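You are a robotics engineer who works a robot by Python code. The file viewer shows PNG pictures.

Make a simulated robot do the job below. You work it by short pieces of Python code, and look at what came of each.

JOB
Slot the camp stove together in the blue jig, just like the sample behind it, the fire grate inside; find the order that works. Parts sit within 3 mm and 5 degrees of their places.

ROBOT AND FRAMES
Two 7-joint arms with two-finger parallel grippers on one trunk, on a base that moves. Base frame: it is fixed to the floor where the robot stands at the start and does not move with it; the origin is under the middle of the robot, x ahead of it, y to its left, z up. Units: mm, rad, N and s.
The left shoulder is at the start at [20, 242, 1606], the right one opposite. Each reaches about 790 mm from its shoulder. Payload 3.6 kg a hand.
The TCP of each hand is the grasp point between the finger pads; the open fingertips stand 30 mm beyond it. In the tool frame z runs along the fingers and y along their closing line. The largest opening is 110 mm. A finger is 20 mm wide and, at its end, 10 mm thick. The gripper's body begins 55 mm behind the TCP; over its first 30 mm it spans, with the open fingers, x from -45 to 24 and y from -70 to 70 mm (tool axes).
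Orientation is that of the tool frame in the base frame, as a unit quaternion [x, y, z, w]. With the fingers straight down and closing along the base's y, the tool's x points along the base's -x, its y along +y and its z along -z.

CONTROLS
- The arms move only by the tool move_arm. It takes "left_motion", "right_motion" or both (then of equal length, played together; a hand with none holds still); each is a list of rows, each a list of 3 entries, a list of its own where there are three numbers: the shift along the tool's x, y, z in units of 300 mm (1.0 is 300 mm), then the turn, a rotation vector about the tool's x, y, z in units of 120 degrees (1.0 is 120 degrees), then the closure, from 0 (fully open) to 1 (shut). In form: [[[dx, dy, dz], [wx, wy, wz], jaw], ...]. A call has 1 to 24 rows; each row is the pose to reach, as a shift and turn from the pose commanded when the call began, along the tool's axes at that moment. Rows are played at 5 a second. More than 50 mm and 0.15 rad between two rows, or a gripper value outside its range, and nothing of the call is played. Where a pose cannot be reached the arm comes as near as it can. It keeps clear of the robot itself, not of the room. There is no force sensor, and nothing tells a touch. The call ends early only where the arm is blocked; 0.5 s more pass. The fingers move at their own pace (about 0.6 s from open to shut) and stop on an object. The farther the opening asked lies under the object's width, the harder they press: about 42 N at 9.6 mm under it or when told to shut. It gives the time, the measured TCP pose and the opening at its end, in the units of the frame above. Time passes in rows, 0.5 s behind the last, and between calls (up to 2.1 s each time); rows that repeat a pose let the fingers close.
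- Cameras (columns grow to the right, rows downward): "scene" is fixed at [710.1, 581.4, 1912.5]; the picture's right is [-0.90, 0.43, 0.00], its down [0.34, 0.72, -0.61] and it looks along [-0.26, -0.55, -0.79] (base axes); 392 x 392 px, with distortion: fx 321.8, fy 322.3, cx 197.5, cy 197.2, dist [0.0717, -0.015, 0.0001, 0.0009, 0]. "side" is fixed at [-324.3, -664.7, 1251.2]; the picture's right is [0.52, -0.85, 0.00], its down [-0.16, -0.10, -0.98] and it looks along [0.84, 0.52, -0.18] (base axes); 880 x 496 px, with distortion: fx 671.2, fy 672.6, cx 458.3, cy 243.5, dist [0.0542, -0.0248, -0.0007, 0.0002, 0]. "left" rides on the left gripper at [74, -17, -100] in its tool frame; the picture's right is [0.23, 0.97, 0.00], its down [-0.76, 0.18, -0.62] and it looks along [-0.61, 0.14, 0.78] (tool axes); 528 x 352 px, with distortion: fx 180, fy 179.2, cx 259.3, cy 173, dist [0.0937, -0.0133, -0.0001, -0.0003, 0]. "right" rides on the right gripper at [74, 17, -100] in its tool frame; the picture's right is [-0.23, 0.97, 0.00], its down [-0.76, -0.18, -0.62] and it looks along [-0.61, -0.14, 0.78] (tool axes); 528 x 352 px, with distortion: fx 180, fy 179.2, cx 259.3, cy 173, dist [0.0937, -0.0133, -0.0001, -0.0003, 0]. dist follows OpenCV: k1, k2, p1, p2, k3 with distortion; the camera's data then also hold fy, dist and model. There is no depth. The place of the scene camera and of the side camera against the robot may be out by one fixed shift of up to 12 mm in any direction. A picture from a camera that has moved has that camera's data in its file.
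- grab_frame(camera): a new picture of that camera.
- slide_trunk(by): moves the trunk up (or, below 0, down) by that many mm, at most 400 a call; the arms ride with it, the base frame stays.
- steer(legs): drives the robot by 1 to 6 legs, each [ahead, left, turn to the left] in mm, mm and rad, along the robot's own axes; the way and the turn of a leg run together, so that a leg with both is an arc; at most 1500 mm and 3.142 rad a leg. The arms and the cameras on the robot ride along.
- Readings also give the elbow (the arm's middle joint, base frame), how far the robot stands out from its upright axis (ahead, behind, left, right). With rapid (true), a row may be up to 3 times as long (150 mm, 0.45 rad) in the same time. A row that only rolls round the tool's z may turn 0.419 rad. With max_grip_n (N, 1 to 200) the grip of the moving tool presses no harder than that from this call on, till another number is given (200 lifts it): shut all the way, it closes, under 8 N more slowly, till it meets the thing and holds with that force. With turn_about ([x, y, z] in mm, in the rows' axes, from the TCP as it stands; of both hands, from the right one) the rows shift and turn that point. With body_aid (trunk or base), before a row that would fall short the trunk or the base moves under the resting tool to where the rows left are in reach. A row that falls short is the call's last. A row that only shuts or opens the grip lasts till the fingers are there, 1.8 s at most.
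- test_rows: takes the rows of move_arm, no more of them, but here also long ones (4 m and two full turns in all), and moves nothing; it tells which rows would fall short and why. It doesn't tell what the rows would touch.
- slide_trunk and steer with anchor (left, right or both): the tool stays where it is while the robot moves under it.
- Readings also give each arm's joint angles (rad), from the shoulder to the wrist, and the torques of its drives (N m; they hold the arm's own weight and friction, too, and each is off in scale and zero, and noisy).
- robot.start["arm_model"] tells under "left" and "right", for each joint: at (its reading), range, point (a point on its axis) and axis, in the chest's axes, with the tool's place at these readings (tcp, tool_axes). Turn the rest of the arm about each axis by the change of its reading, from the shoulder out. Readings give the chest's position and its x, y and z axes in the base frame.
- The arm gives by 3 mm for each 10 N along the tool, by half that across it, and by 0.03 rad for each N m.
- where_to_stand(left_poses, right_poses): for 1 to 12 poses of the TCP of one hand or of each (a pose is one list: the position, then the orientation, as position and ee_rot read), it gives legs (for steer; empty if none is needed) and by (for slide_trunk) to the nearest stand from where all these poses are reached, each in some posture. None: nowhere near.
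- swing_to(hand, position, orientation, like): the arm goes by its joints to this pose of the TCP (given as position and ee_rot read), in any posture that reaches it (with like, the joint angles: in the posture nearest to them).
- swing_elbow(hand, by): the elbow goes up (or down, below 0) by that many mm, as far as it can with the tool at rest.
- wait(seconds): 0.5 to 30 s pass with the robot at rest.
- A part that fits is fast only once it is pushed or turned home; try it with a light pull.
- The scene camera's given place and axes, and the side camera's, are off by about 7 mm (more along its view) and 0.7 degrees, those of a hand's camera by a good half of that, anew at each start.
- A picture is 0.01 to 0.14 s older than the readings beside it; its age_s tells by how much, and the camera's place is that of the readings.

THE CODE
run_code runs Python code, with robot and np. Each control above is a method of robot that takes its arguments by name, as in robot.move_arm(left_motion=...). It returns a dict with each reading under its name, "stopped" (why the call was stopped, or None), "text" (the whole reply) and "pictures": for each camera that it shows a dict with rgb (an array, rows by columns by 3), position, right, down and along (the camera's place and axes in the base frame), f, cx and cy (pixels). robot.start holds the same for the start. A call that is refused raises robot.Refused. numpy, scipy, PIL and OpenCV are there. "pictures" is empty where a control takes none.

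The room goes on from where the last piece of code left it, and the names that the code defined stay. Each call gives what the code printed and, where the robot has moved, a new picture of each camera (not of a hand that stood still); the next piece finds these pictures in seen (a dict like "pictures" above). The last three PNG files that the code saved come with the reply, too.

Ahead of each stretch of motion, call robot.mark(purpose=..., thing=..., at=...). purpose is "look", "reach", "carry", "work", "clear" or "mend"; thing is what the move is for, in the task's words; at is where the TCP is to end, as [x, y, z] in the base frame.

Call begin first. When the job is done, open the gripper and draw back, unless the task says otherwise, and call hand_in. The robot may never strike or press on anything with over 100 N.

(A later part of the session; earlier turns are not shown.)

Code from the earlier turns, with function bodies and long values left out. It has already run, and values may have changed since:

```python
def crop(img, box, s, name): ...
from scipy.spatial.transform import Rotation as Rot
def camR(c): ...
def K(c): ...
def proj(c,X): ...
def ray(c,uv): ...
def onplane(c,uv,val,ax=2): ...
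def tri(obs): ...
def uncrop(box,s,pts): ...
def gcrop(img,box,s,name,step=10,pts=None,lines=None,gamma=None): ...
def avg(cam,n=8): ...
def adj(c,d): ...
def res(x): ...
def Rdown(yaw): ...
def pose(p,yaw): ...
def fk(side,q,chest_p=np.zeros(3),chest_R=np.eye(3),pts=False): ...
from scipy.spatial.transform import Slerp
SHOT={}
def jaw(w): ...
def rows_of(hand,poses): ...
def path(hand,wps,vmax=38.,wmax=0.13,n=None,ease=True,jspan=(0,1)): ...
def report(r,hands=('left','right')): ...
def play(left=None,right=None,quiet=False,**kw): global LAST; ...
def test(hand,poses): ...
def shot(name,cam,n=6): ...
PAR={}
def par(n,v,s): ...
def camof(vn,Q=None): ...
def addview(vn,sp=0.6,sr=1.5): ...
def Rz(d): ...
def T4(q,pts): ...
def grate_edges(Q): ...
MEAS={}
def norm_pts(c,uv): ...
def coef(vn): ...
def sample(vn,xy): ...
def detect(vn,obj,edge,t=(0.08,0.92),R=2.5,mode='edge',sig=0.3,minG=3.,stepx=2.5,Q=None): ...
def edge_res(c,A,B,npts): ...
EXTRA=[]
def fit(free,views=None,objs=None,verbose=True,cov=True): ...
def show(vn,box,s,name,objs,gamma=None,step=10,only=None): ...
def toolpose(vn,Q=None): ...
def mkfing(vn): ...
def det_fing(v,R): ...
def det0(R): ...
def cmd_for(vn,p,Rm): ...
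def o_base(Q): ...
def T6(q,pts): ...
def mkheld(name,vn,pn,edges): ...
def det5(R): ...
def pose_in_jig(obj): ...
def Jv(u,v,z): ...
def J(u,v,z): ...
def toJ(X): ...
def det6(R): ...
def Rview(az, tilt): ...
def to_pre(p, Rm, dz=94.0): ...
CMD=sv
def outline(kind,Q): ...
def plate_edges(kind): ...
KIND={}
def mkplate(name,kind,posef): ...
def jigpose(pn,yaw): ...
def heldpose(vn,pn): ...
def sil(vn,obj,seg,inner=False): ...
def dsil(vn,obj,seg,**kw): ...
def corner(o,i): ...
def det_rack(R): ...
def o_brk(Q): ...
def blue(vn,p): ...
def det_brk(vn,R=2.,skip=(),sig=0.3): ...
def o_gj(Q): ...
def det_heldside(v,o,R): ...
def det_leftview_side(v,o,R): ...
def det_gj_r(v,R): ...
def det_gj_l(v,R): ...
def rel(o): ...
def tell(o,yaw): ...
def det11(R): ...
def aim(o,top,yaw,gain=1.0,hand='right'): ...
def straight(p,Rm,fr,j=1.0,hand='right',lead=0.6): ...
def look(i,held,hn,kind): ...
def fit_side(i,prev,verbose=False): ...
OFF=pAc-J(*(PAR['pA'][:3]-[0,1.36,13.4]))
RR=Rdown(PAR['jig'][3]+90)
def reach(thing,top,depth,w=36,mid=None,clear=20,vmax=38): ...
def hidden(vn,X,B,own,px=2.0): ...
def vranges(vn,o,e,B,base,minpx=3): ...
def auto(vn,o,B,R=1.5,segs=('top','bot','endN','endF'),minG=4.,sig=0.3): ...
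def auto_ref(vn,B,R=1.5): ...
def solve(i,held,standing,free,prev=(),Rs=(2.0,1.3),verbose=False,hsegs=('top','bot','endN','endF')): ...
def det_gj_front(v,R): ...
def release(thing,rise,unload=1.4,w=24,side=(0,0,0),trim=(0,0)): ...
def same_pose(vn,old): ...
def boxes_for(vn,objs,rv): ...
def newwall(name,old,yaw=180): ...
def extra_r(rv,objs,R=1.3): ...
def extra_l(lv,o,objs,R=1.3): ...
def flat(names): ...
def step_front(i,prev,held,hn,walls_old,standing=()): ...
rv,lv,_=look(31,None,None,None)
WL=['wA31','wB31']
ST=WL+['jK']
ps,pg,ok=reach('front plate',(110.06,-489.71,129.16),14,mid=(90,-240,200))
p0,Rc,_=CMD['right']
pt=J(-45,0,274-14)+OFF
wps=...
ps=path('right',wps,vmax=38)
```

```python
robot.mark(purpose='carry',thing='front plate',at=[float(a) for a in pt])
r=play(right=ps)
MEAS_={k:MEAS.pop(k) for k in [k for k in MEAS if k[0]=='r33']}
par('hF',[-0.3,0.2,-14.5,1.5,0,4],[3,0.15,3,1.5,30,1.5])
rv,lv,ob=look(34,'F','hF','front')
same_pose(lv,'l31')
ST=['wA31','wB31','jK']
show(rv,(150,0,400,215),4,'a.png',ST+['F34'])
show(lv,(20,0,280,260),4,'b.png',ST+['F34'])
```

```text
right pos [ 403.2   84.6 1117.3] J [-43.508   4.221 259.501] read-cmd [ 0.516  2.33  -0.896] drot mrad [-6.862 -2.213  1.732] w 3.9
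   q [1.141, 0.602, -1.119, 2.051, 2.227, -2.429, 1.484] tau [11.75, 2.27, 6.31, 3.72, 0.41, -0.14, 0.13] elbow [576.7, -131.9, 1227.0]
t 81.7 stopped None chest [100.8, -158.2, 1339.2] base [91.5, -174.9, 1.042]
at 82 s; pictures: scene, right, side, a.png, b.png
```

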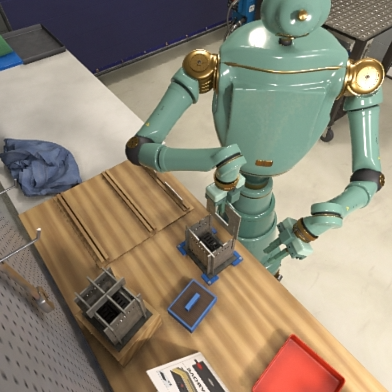

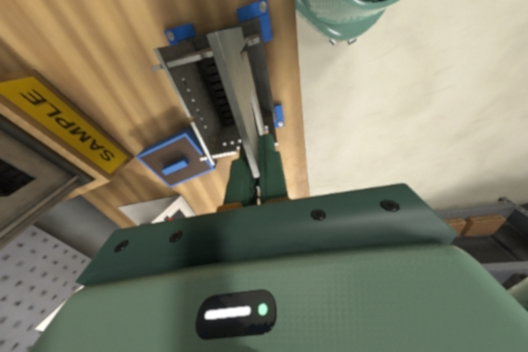

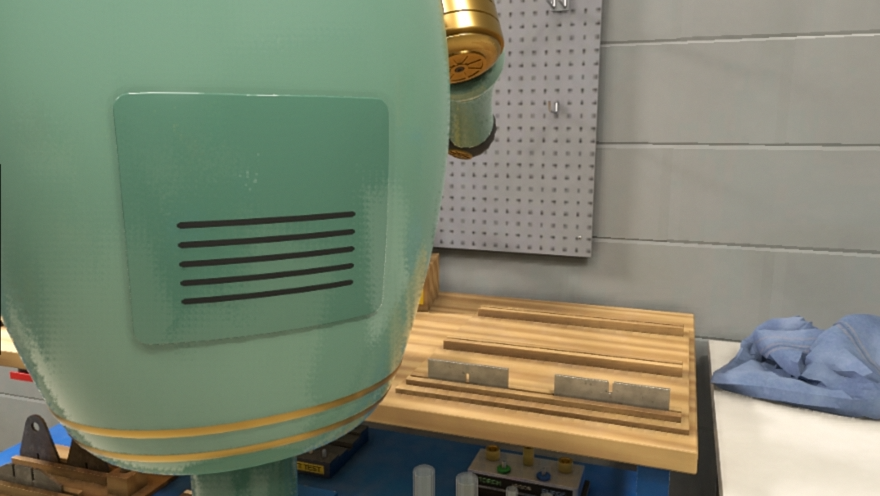

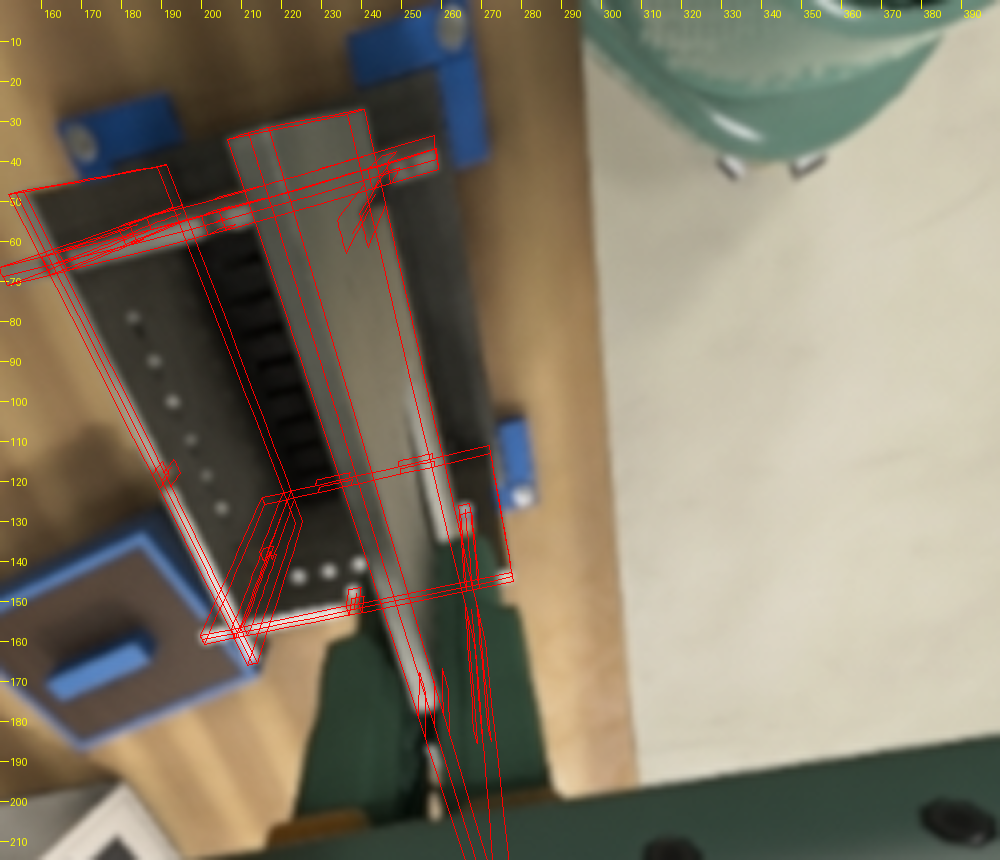

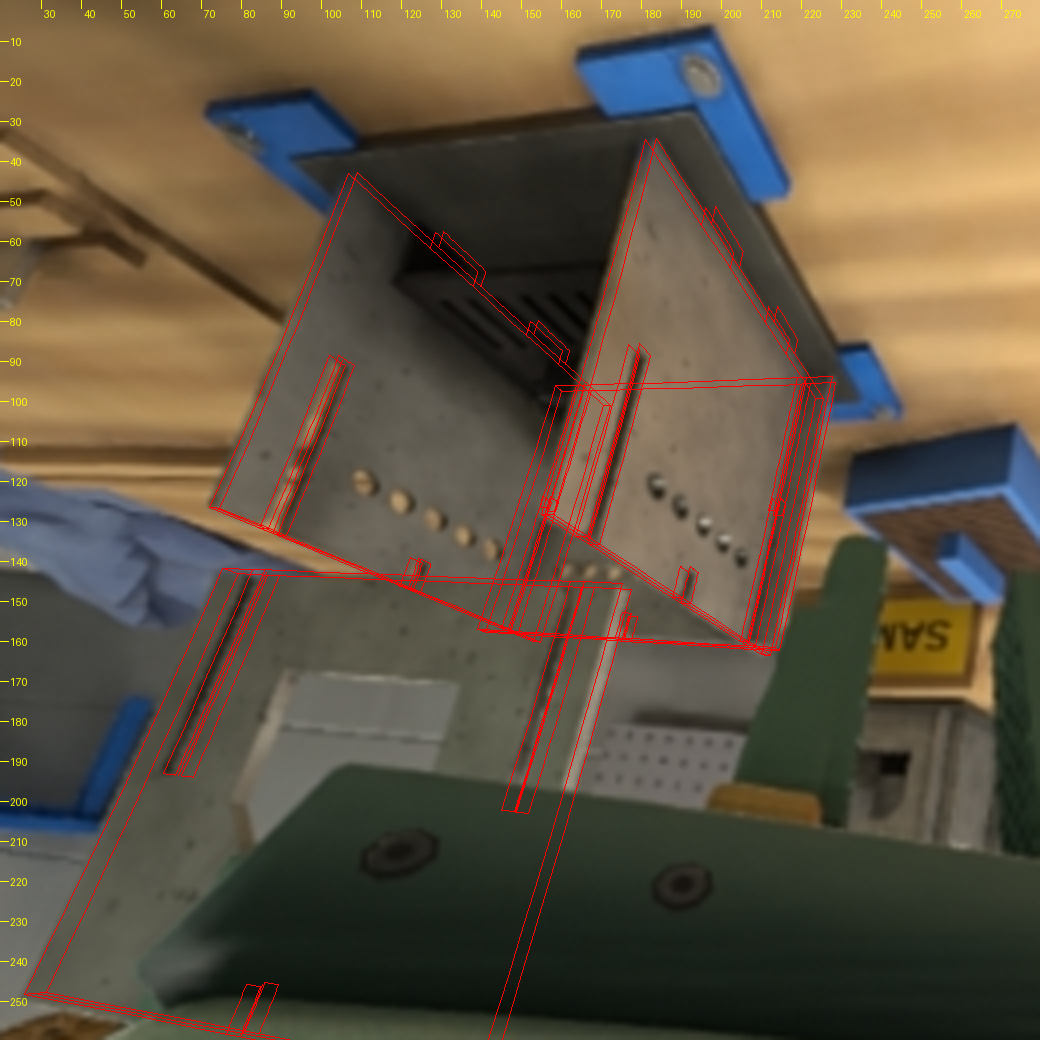

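```python
solve(34,'F',ST,['hF'],Rs=(3,2))
_,_,objs=solve(34,'F',ST,['hF']+ST,prev=(31,),Rs=(1.5,1.3),verbose=False); extra_r(rv,objs)
vs=['r34','l34','r31','l31']; fit(['v_'+v for v in vs]+['hF']+ST,views=vs)
tell('wA31',180); tell('wB31',180); tell('jK',90); tell('F34',90)
show(rv,(140,0,300,215),5,'a.png',objs)
show(lv,(20,0,280,260),4,'b.png',objs)
```

```text
v_r34 [-1.33  0.11 -1.55  1.45  2.63 -1.93] +- [0.5  0.48 0.34 1.37 1.33 1.13]
v_l34 [ 0.04  0.83 -1.61  0.17  0.7  -0.  ] +- [0.43 0.65 0.51 1.7  1.46 1.17]
v_r31 [-1.19 -0.12 -0.72  1.26  1.64 -3.99] +- [0.4  0.4  0.37 1.55 1.31 1.15]
v_l31 [ 0.08  0.48 -1.43  1.33  0.47 -0.85] +- [0.51 0.7  0.52 1.84 1.72 1.24]
hF [ -0.1    0.12 -15.06   0.32   1.7    3.63] +- [0.06 0.09 0.41 1.   1.54 1.16]
wA31 [  0.29  60.12 129.73  -0.78  -1.26  -0.13] +- [0.19 0.29 0.2  2.47 1.31 2.88]
wB31 [ -0.1  -60.07 130.41   2.24   0.69  -2.3 ] +- [0.18 0.2  0.18 1.67 1.32 1.4 ]
jK [ 45.15  -0.43 131.05   3.47  -5.81  -0.7 ] +- [0.22 0.22 0.35 2.65 1.82 2.12]
l31 brk.NRub:-0.03/0.07(8) brk.NRvt:0.09/0.07(9) brk.NRevb:0.12/0.07(3) brk.NLub:-0.17/0.05(10) brk.NLeut:0.03/0.21(2) brk.NLevt:0.10/0.02(3) brk.FLut:0.05/0.03(5) brk.FLeub:0.04/0.01(2) wA31.top+:-0.16/0.38(19) wA31.bot-:-0.01/0.07(16) wA31.endF+:-0.12/0.11(33) wA31.endF-:0.10/0.07(36) wB31.top+:0.29/0.45(25) wB31.bot-:-0.23/0.21(6) wB31.endF+:0.15/0.14(29) jK.top-:-0.11/0.65(16) jK.bot+:0.43/0.00(1) jK.endF-:-0.37/0.64(18) 
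l34 brk.NRub:0.01/0.07(7) brk.NRvt:0.07/0.30(10) brk.NRevb:-0.00/0.04(3) brk.NLub:-0.17/0.06(10) brk.NLeut:0.10/0.18(2) brk.NLevt:0.10/0.04(3) brk.FLut:-0.06/0.13(5) brk.FLeub:0.22/0.01(2) wA31.top+:-0.18/0.49(19) wA31.bot-:-0.03/0.05(16) wA31.endF+:-0.14/0.09(36) wA31.endF-:0.07/0.07(36) wB31.top+:0.30/0.19(12) wB31.bot-:-0.15/0.16(6) wB31.endF+:0.03/0.26(28) jK.top-:0.05/0.44(10) jK.bot+:0.46/0.00(1) jK.endF-:-0.49/0.65(18) F34.bot+:-0.00/0.38(31) F34.endN+:0.10/0.26(5) F34.endF-:0.14/0.09(14) F34.endF+:-0.09/0.08(15) 
r31 brk.NRut:0.01/0.05(10) brk.NLut:0.15/0.04(6) brk.FRut:-0.00/0.11(11) brk.FRvt:0.09/0.15(9) brk.FLut:-0.02/0.29(6) base.N:-0.16/0.27(20) base.F:0.81/0.16(13) wA31.endN+:0.36/0.24(15) wA31.endF+:-0.03/0.09(24) wB31.top-:0.16/0.29(52) wB31.top+:-0.23/0.14(56) wB31.bot+:0.39/0.45(19) wB31.endN+:0.06/0.22(8) wB31.endF+:-0.10/0.28(15) jK.top-:0.49/0.26(43) jK.top+:-0.24/0.14(45) jK.bot+:-0.30/0.37(4) jK.endN-:-0.30/0.14(6) jK.endN+:0.06/0.25(6) wB31.xtN:0.22/0.03(2) 
r34 brk.NRut:0.17/0.20(11) brk.NRvt:-0.05/0.10(4) brk.NReut:-0.11/0.06(3) brk.NRevt:0.26/0.05(2) brk.NLut:-0.11/0.09(6) brk.NLvt:-0.02/0.23(2) brk.FRut:0.06/0.17(2) brk.FRvt:-0.04/0.15(9) base.N:0.04/0.13(16) wA31.top-:0.13/0.06(8) wA31.bot+:-0.33/0.00(1) wA31.endN+:-0.56/0.00(1) wA31.endF-:-0.30/0.16(12) wB31.top-:0.35/0.18(20) wB31.top+:-0.25/0.16(20) wB31.bot+:-0.20/0.32(8) wB31.endN+:-0.14/0.06(2) wB31.endF-:-0.14/0.06(2) jK.top-:0.10/0.26(38) jK.top+:-0.38/0.11(38) jK.bot+:0.31/0.21(3) jK.endN+:0.21/0.09(8) F34.top-:0.07/0.20(52) F34.top+:-0.02/0.43(50) F34.bot+:-0.20/0.26(36) F34.endN+:-0.15/0.07(9) F34.xtN:0.12/0.01(2) wA31.xtN:-0.26/0.01(2) wB31.xtN:0.03/0.08(2) wB31.xtF:-0.06/0.03(2) 
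wA31 top [  0.29  60.12 129.73] bottom [ 0.45 60.01 -0.41] rot mrad (u,v,z) [-0.8 -1.3 -0.1]
wB31 top [ -0.1  -60.07 130.41] bottom [ -0.19 -59.78   0.27] rot mrad (u,v,z) [ 2.2  0.7 -2.3]
jK top [ 45.15  -0.43 131.05] bottom [45.91  0.02  1.14] rot mrad (u,v,z) [ 3.5 -5.8 -0.7]
F34 top [-43.37   3.02 275.15] bottom [-43.94   1.89 145.24] rot mrad (u,v,z) [-8.7  4.4 -0.1]
at 82 s; pictures: a.png, b.png
```

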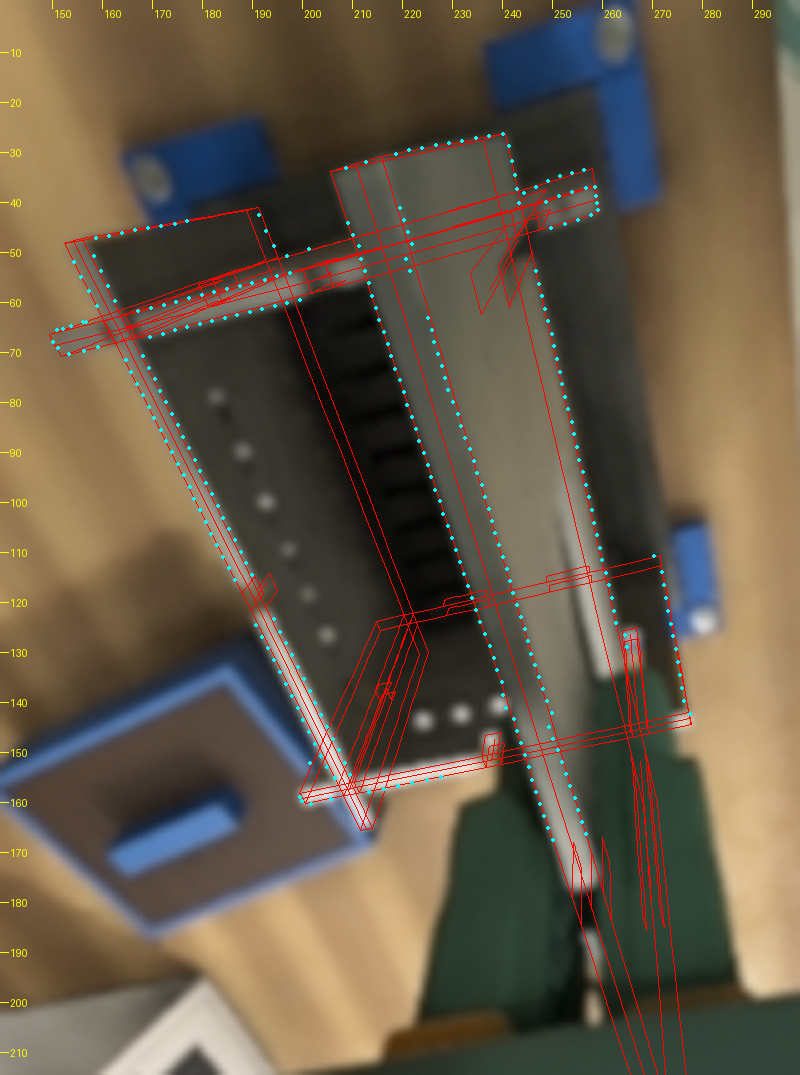

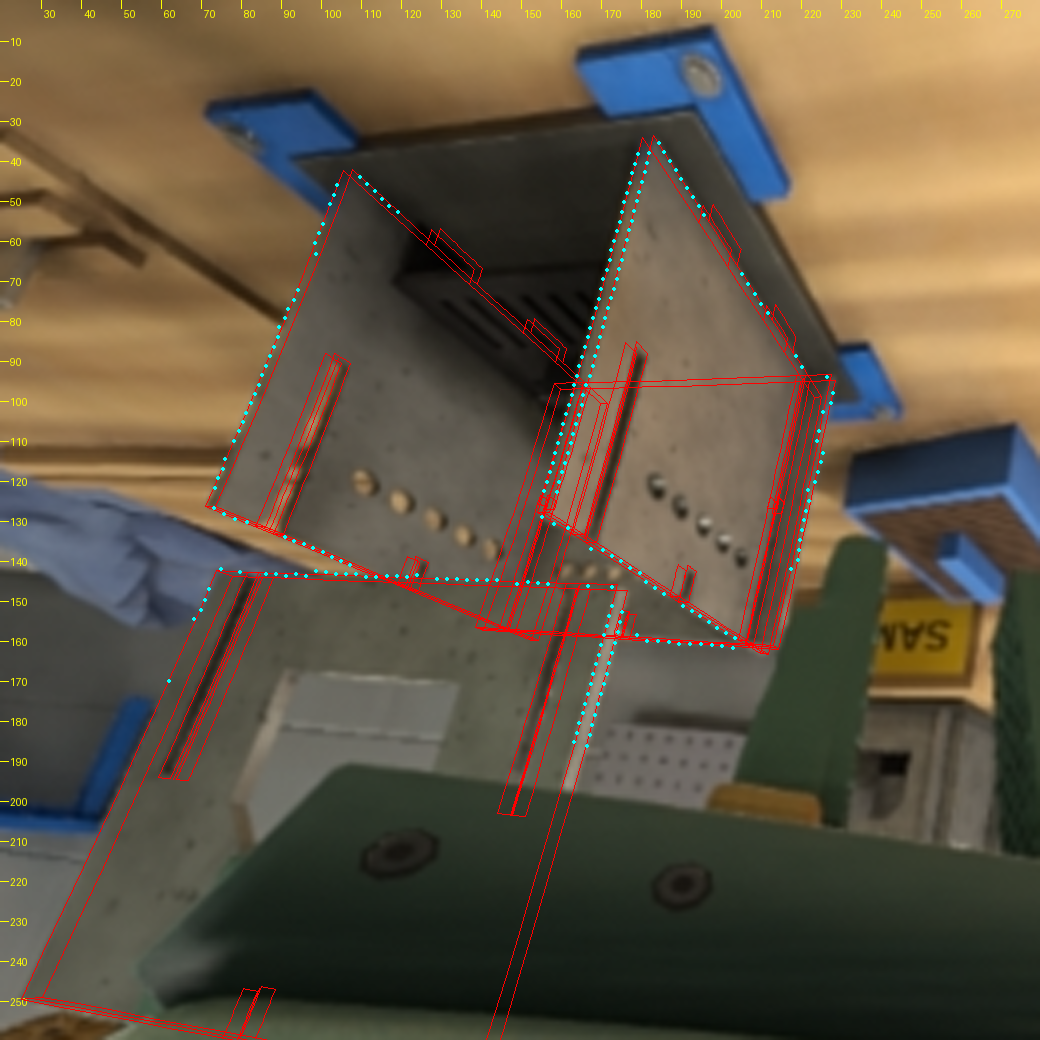

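```python
p,Rm=aim('F34',(-44.9,0.2,262.9),90-0.1)
print(toJ(p), (CMD['right'][1].inv()*Rm).as_rotvec())
ps=straight(p,Rm,[0.45,0.85,1.0])
robot.mark(purpose='carry',thing='front plate',at=[float(a) for a in p])
r=play(right=ps)
def step(i,prev,held,hn,kind,ST,freeST=True):
    rv,lv='r%d'%i,'l%d'%i
    shot(rv,'right'); addview(rv,1.5,3); shot(lv,'left'); addview(lv,1.5,3); shot('sc%d'%i,'scene',3)
    mkplate(held+str(i),kind,heldpose(rv,hn)); same_pose(lv,'l%d'%prev[-1])
    PAR['v_'+rv]=PAR['v_r%d'%prev[-1]]*0.6
    det_brk(rv,3.5); fit(['v_'+rv],views=[rv],objs=['brk'],verbose=False)
    solve(i,held,ST,[],Rs=(3,2)); _,_,objs=solve(i,held,ST,[hn]+(ST if freeST else []),prev=prev,Rs=(1.3,)); extra_r(rv,objs)
    vs=[rv,lv]+['%s%d'%(a,k) for k in prev for a in 'rl']; fit(['v_'+v for v in vs]+[hn]+(ST if freeST else []),views=vs,verbose=False)
    for o in ST: tell(o,180 if KIND[o] in('side','short') else 90)
    tell(held+str(i),180 if kind=='short' else 90); print(PAR[hn], PAR['v_'+rv], PAR['v_'+lv])
    return rv,lv,objs
rv,lv,objs=step(35,[31,34],'F','hF','front',ST)
show(rv,(140,0,300,215),5,'a.png',objs)
show(lv,(40,60,220,200),6,'b.png',objs)
```

```text
[-46.001  -0.62  248.134] [ 0.004 -0.009  0.002]
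right pos [ 402.1   79.2 1103.8] J [-45.806  -0.787 246.001] read-cmd [ 0.228 -0.119 -2.133] drot mrad [-7.564 -1.771  4.885] w 3.9
   q [1.094, 0.609, -1.114, 2.072, 2.169, -2.414, 1.468] tau [11.29, 2.07, 6.0, 4.49, 0.41, -0.11, 0.08] elbow [574.9, -134.9, 1215.5]
t 83.4 stopped None chest [100.7, -158.1, 1339.2] base [91.5, -174.9, 1.042]
wA31 top [  0.42  60.02 129.71] bottom [ 0.64 59.92 -0.43] rot mrad (u,v,z) [-0.8 -1.7  1.9]
wB31 top [ -0.12 -60.05 130.51] bottom [ -0.2  -59.82   0.36] rot mrad (u,v,z) [ 1.8  0.6 -2.2]
jK top [ 45.07  -0.43 131.07] bottom [46.    0.06  1.16] rot mrad (u,v,z) [ 3.8 -7.1 -1. ]
F35 top [-46.05  -1.19 261.7 ] bottom [-46.03  -1.37 131.79] rot mrad (u,v,z) [-1.4 -0.2 -0.5]
[ -0.116   0.101 -14.923  -0.201   1.565   3.527] [-1.04  -0.12  -0.8    1.487  2.367 -0.955] [-0.078  0.849 -1.523  0.671  0.919  0.127]
at 83 s; pictures: scene, right, side, a.png, b.png
```

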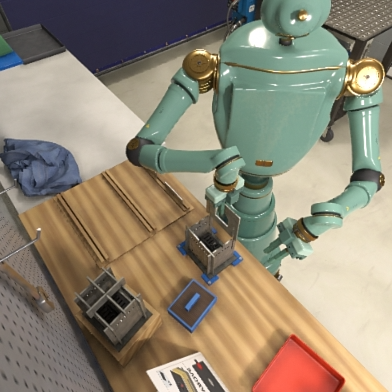

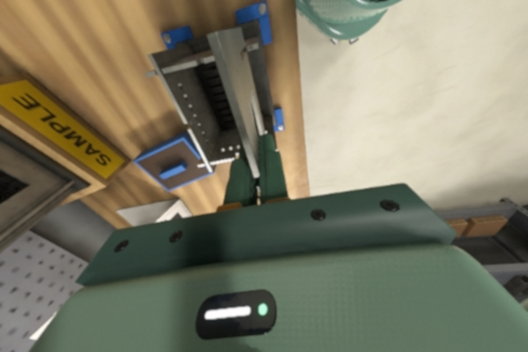

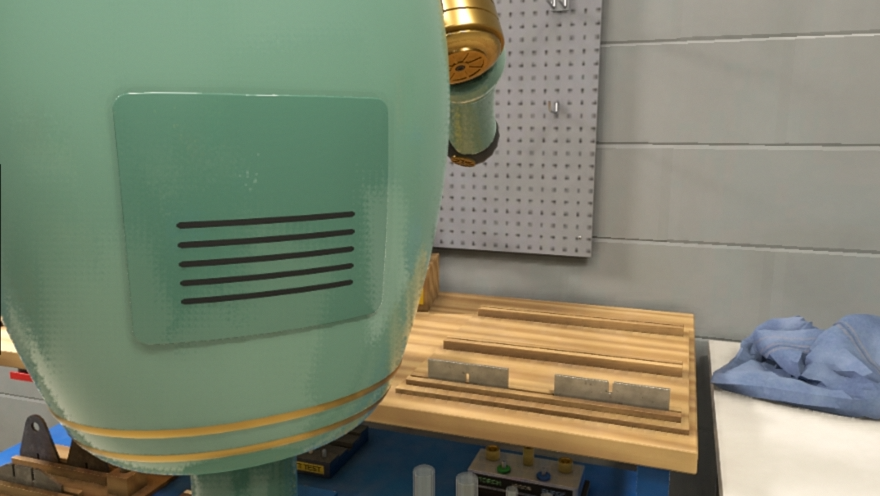

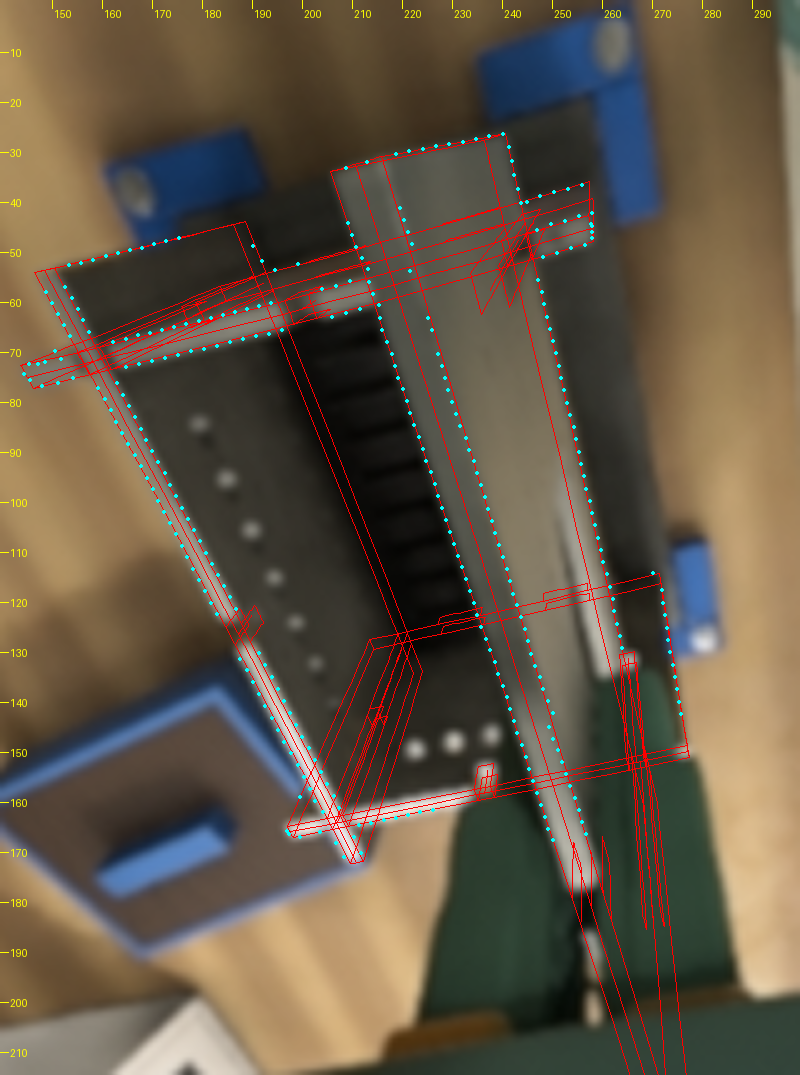

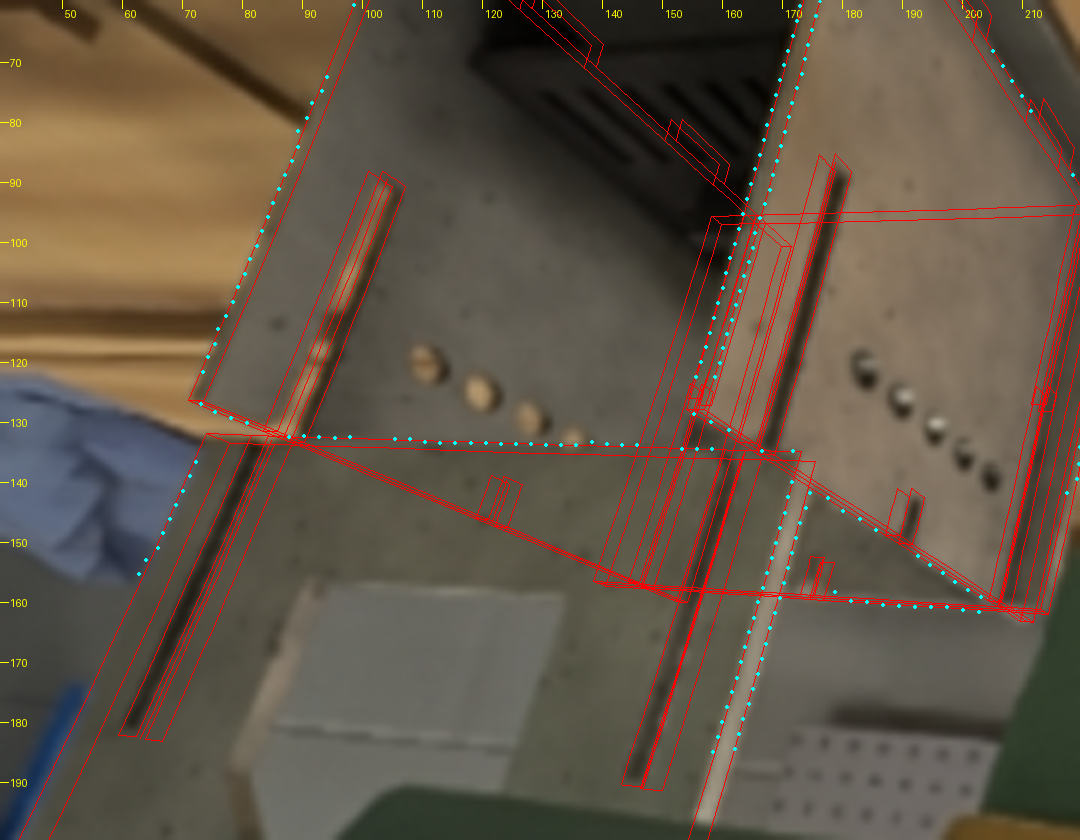

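```python
p,Rm=aim('F35',(-44.8,0.15,254.5),90-0.1)
print(toJ(p), (CMD['right'][1].inv()*Rm).as_rotvec())
p0,R0,_=CMD['right']
ps=[(np.r_[p[:2],p0[2]+0.3],Rm,1.0),(np.r_[p[:2],p0[2]-1.0],Rm,1.0),(np.r_[p[:2],p0[2]-3.8],Rm,1.0),(p,Rm,1.0)]
robot.mark(purpose='carry',thing='front plate',at=[float(a) for a in p])
r=play(right=ps)
rv,lv,objs=step(36,[34,35],'F','hF','front',ST)
show(rv,(140,0,300,215),5,'a.png',objs)
show(lv,(40,60,220,200),6,'b.png',objs)
```

```text
[-44.748   0.742 240.937] [-0.    -0.001  0.001]
right pos [ 401.8   81.5 1098.5] J [-45.576   1.521 240.701] read-cmd [-0.983  0.57  -0.236] drot mrad [-1.345 -5.627  1.717] w 3.9
   q [1.073, 0.606, -1.107, 2.068, 2.135, -2.407, 1.452] tau [12.1, 1.16, 6.05, 4.04, 0.42, -0.21, 0.14] elbow [576.4, -137.9, 1209.5]
t 84.5 stopped None chest [100.8, -158.2, 1339.2] base [91.5, -174.9, 1.042]
wA31 top [  0.63  59.87 129.64] bottom [ 0.86 59.83 -0.51] rot mrad (u,v,z) [-0.2 -1.8  3.7]
wB31 top [ -0.13 -59.96 130.44] bottom [ -0.23 -60.01   0.3 ] rot mrad (u,v,z) [-0.4  0.7 -1.5]
jK top [ 44.43  -0.18 131.63] bottom [46.25 -0.12  1.73] rot mrad (u,v,z) [  0.5 -14.   -1.4]
F36 top [-45.18  -0.11 256.54] bottom [-44.46   0.46 126.63] rot mrad (u,v,z) [ 4.4 -5.6 -1. ]
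[ -0.114   0.174 -15.351   0.038   1.472   3.639] [-1.871 -0.433 -1.045  0.38   2.112 -2.419] [ 0.262  0.825 -1.614  0.059  0.29   0.095]
at 85 s; pictures: scene, right, side, a.png, b.png
```

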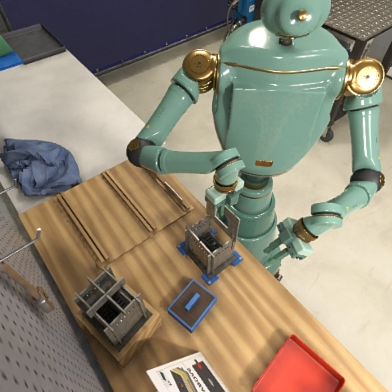

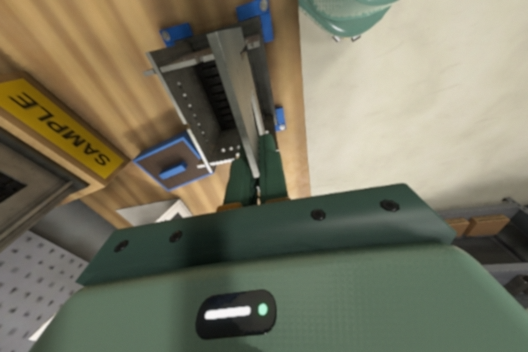

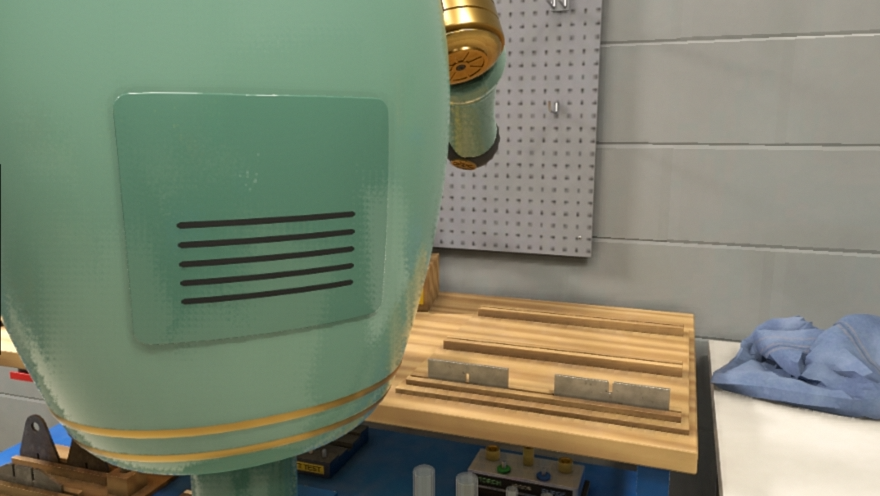

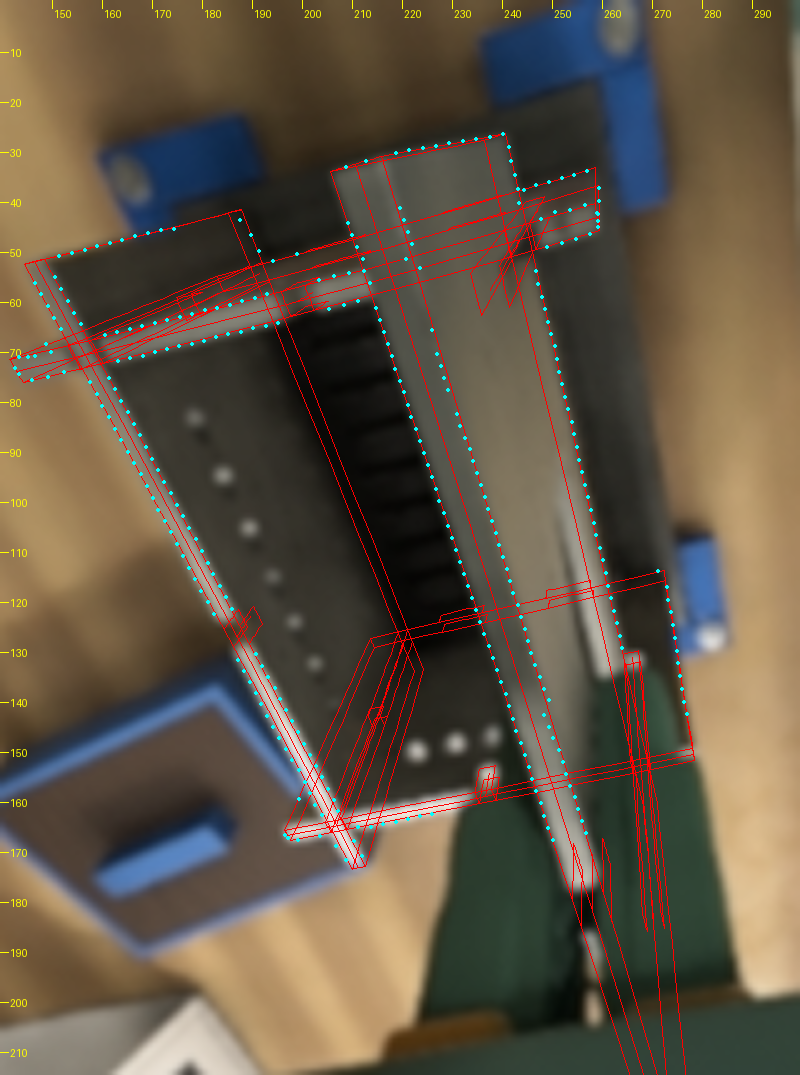

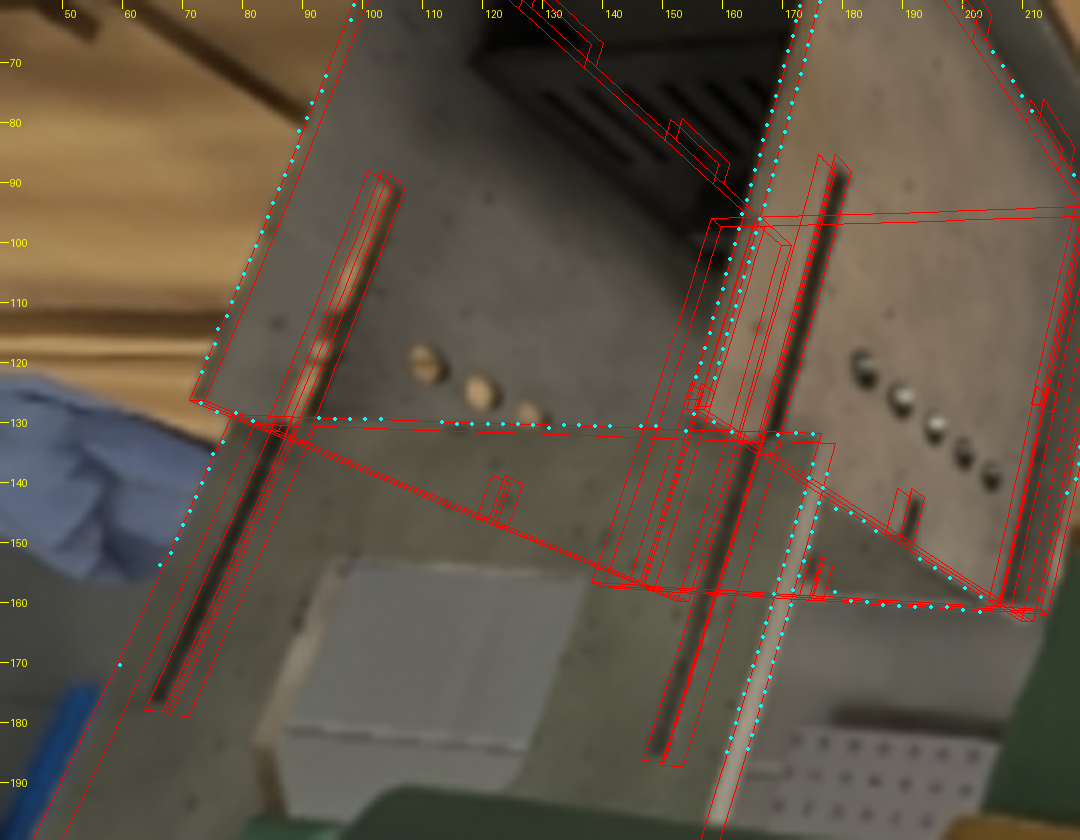

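```python
p,Rm=aim('F36',(-44.9,0.0,197.4),90-0.1)
# half of the small tilt is friction lag, so correct only half of it
R0=CMD['right'][1]; Rm=Slerp([0,1],Rot.concatenate([R0,Rm]))(0.5)
p=p+Jv(0,0,0)
print(toJ(p), (R0.inv()*Rm).as_rotvec())
ps=straight(p,Rm,[0.08,0.24,0.46,0.68,0.86,0.96,1.0])
robot.mark(purpose='carry',thing='front plate',at=[float(a) for a in p])
r=play(right=ps)
PAR['jK']=np.array([45.2,-0.4,130.6,2,-3,-1.]); par('jK',PAR['jK'],[0.3,0.5,0.4,3,2,2])
rv,lv,objs=step(37,[35,36],'F','hF','front',ST)
show(rv,(120,0,300,215),5,'a.png',objs)
show(lv,(40,40,220,200),6,'b.png',objs)
```

```text
[-44.55    0.787 181.795] [-0.003  0.002  0.   ]
right pos [ 402.3   80.1 1037.4] J [-45.407   0.044 179.601] read-cmd [-0.665 -0.919 -2.194] drot mrad [-1.074  1.812  4.964] w 3.9
   q [0.852, 0.571, -1.031, 2.014, 1.897, -2.368, 1.306] tau [11.4, 1.39, 5.44, 6.32, 0.31, -0.19, 0.16] elbow [553.2, -160.2, 1158.1]
t 86.2 stopped None chest [100.9, -158.1, 1339.0] base [91.5, -174.9, 1.042]
wA31 top [  0.71  59.84 129.69] bottom [ 0.86 59.89 -0.46] rot mrad (u,v,z) [ 0.4 -1.2  3.1]
wB31 top [ -0.06 -59.97 130.46] bottom [ -0.19 -60.02   0.32] rot mrad (u,v,z) [-0.4  1.  -2.8]
jK top [ 45.02  -0.34 130.81] bottom [46.03 -0.04  0.91] rot mrad (u,v,z) [ 2.3 -7.7 -0.9]
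F37 top [-45.02  -0.78 196.17] bottom [-45.31   0.2   66.27] rot mrad (u,v,z) [ 7.5  2.3 -1. ]
[ -0.114   0.109 -14.993  -0.063   1.25    3.841] [-1.426 -0.31  -2.008  0.401  2.279 -2.316] [ 0.005  1.335 -1.994  0.85   1.73   0.212]
at 86 s; pictures: scene, right, side, a.png, b.png
```

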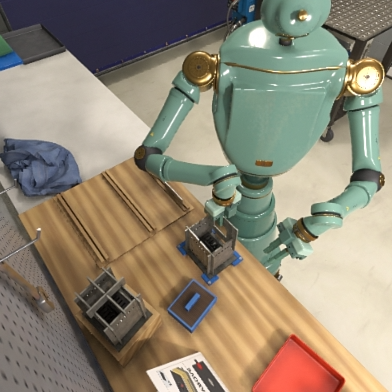

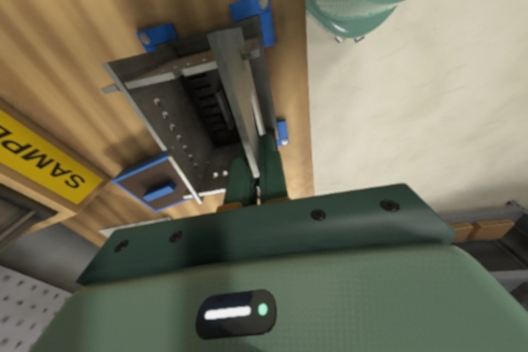

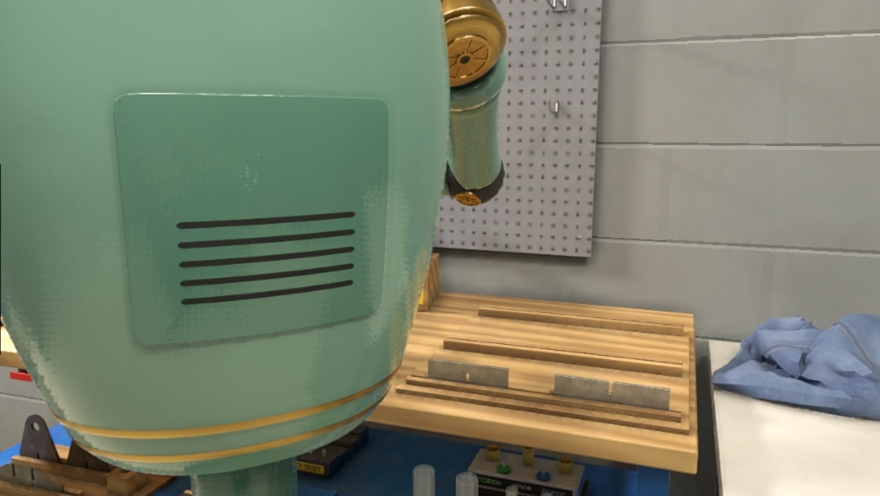

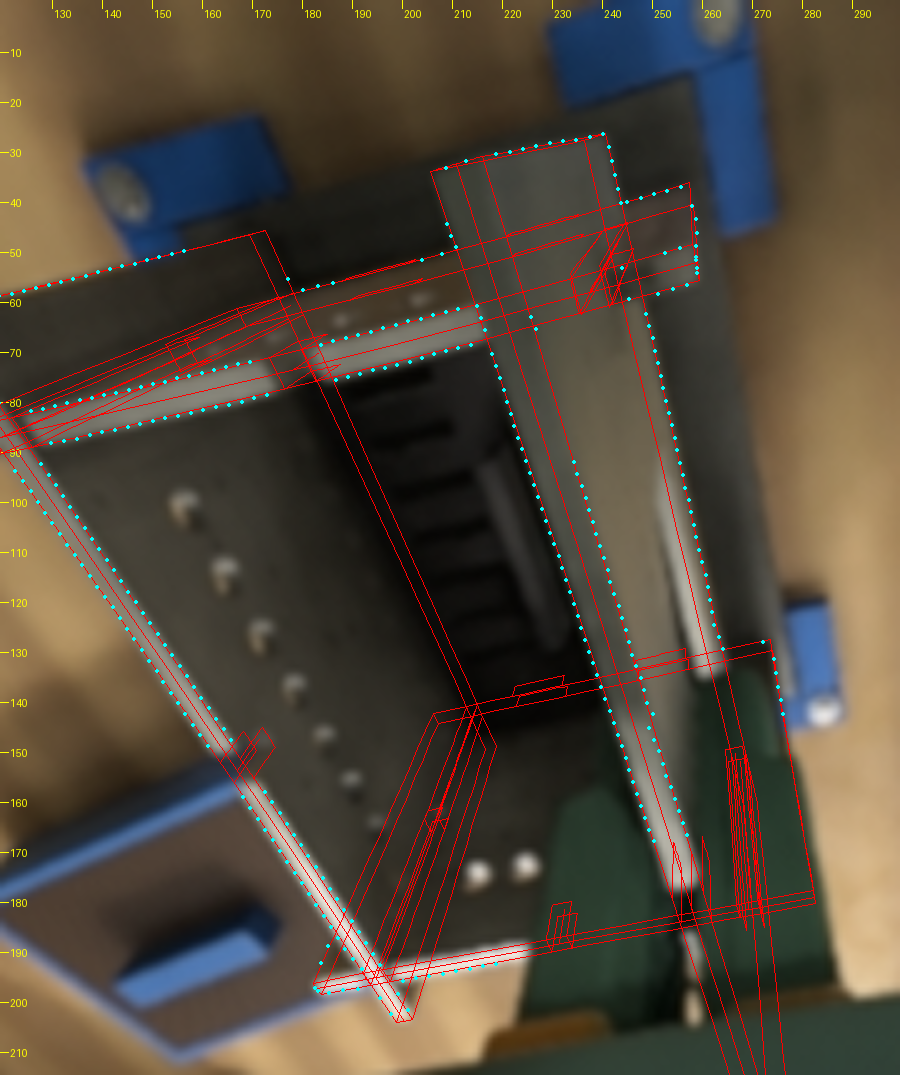

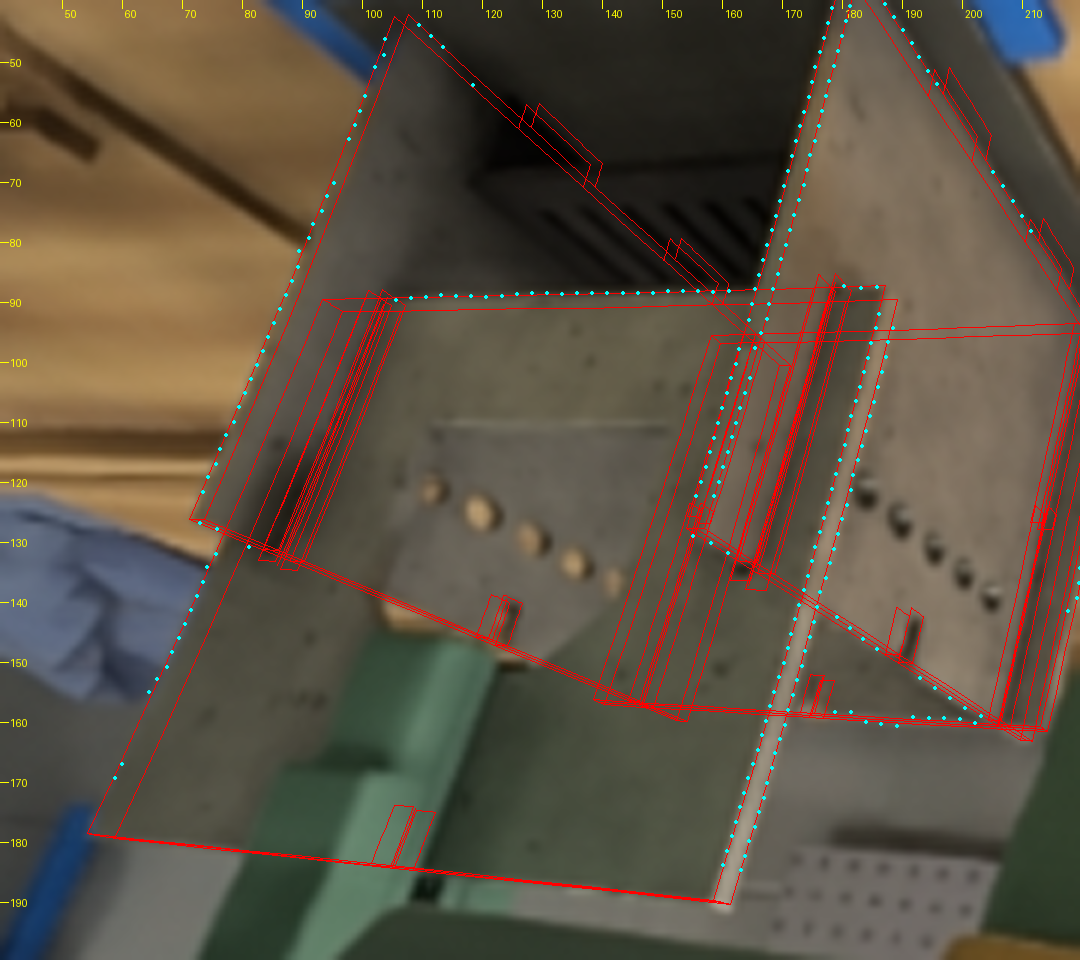

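```python
p,Rm=aim('F37',(-44.8,0.0,183.5),90-0.15)
R0=CMD['right'][1]
print(toJ(p),toJ(CMD['right'][0]), (R0.inv()*Rm).as_rotvec())
Rm=Slerp([0,1],Rot.concatenate([R0,Rm]))(0.7)
p=p+Jv(0,-0.15,0)
ps=straight(p,Rm,[0.12,0.32,0.6,0.85,1.0],lead=0.3)
robot.mark(purpose='work',thing='front plate',at=[float(a) for a in p])
r=play(right=ps)
rv,lv,objs=step(38,[36,37],'F','hF','front',ST)
show(rv,(100,0,300,215),5,'a.png',objs)
show(lv,(40,40,220,200),6,'b.png',objs)
```

```text
[-44.299   1.455 169.112] [-44.55    0.787 181.795] [0.002 0.008 0.002]
right pos [ 403.8   81.2 1024.9] J [-43.696   0.774 167.101] read-cmd [ 0.708 -0.38  -2.01 ] drot mrad [ 1.524 -1.37   3.299] w 3.9
   q [0.822, 0.562, -1.03, 1.995, 1.848, -2.354, 1.276] tau [11.23, 2.0, 5.58, 6.54, 0.36, -0.22, 0.14] elbow [546.3, -161.6, 1151.7]
t 87.5 stopped None chest [100.8, -158.2, 1339.0] base [91.5, -174.9, 1.042]
wA31 top [  0.71  59.73 129.67] bottom [ 0.84 59.9  -0.47] rot mrad (u,v,z) [ 1.3 -1.   1.5]
wB31 top [ -0.1  -59.93 130.41] bottom [ -0.23 -60.02   0.27] rot mrad (u,v,z) [-0.7  1.  -4.1]
jK top [ 45.08  -0.31 130.58] bottom [46.   -0.12  0.67] rot mrad (u,v,z) [ 1.5 -7.1 -0.8]
F38 top [-45.16  -0.25 183.7 ] bottom [-44.65   0.03  53.79] rot mrad (u,v,z) [ 2.1 -3.9 -1.2]
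[ -0.103   0.1   -14.963   0.082   1.11    4.031] [-2.157 -0.519 -3.146  0.839  1.208 -2.03 ] [ 0.342  1.652 -2.401  1.579  2.113 -0.263]
at 88 s; pictures: scene, right, side, a.png, b.png
```

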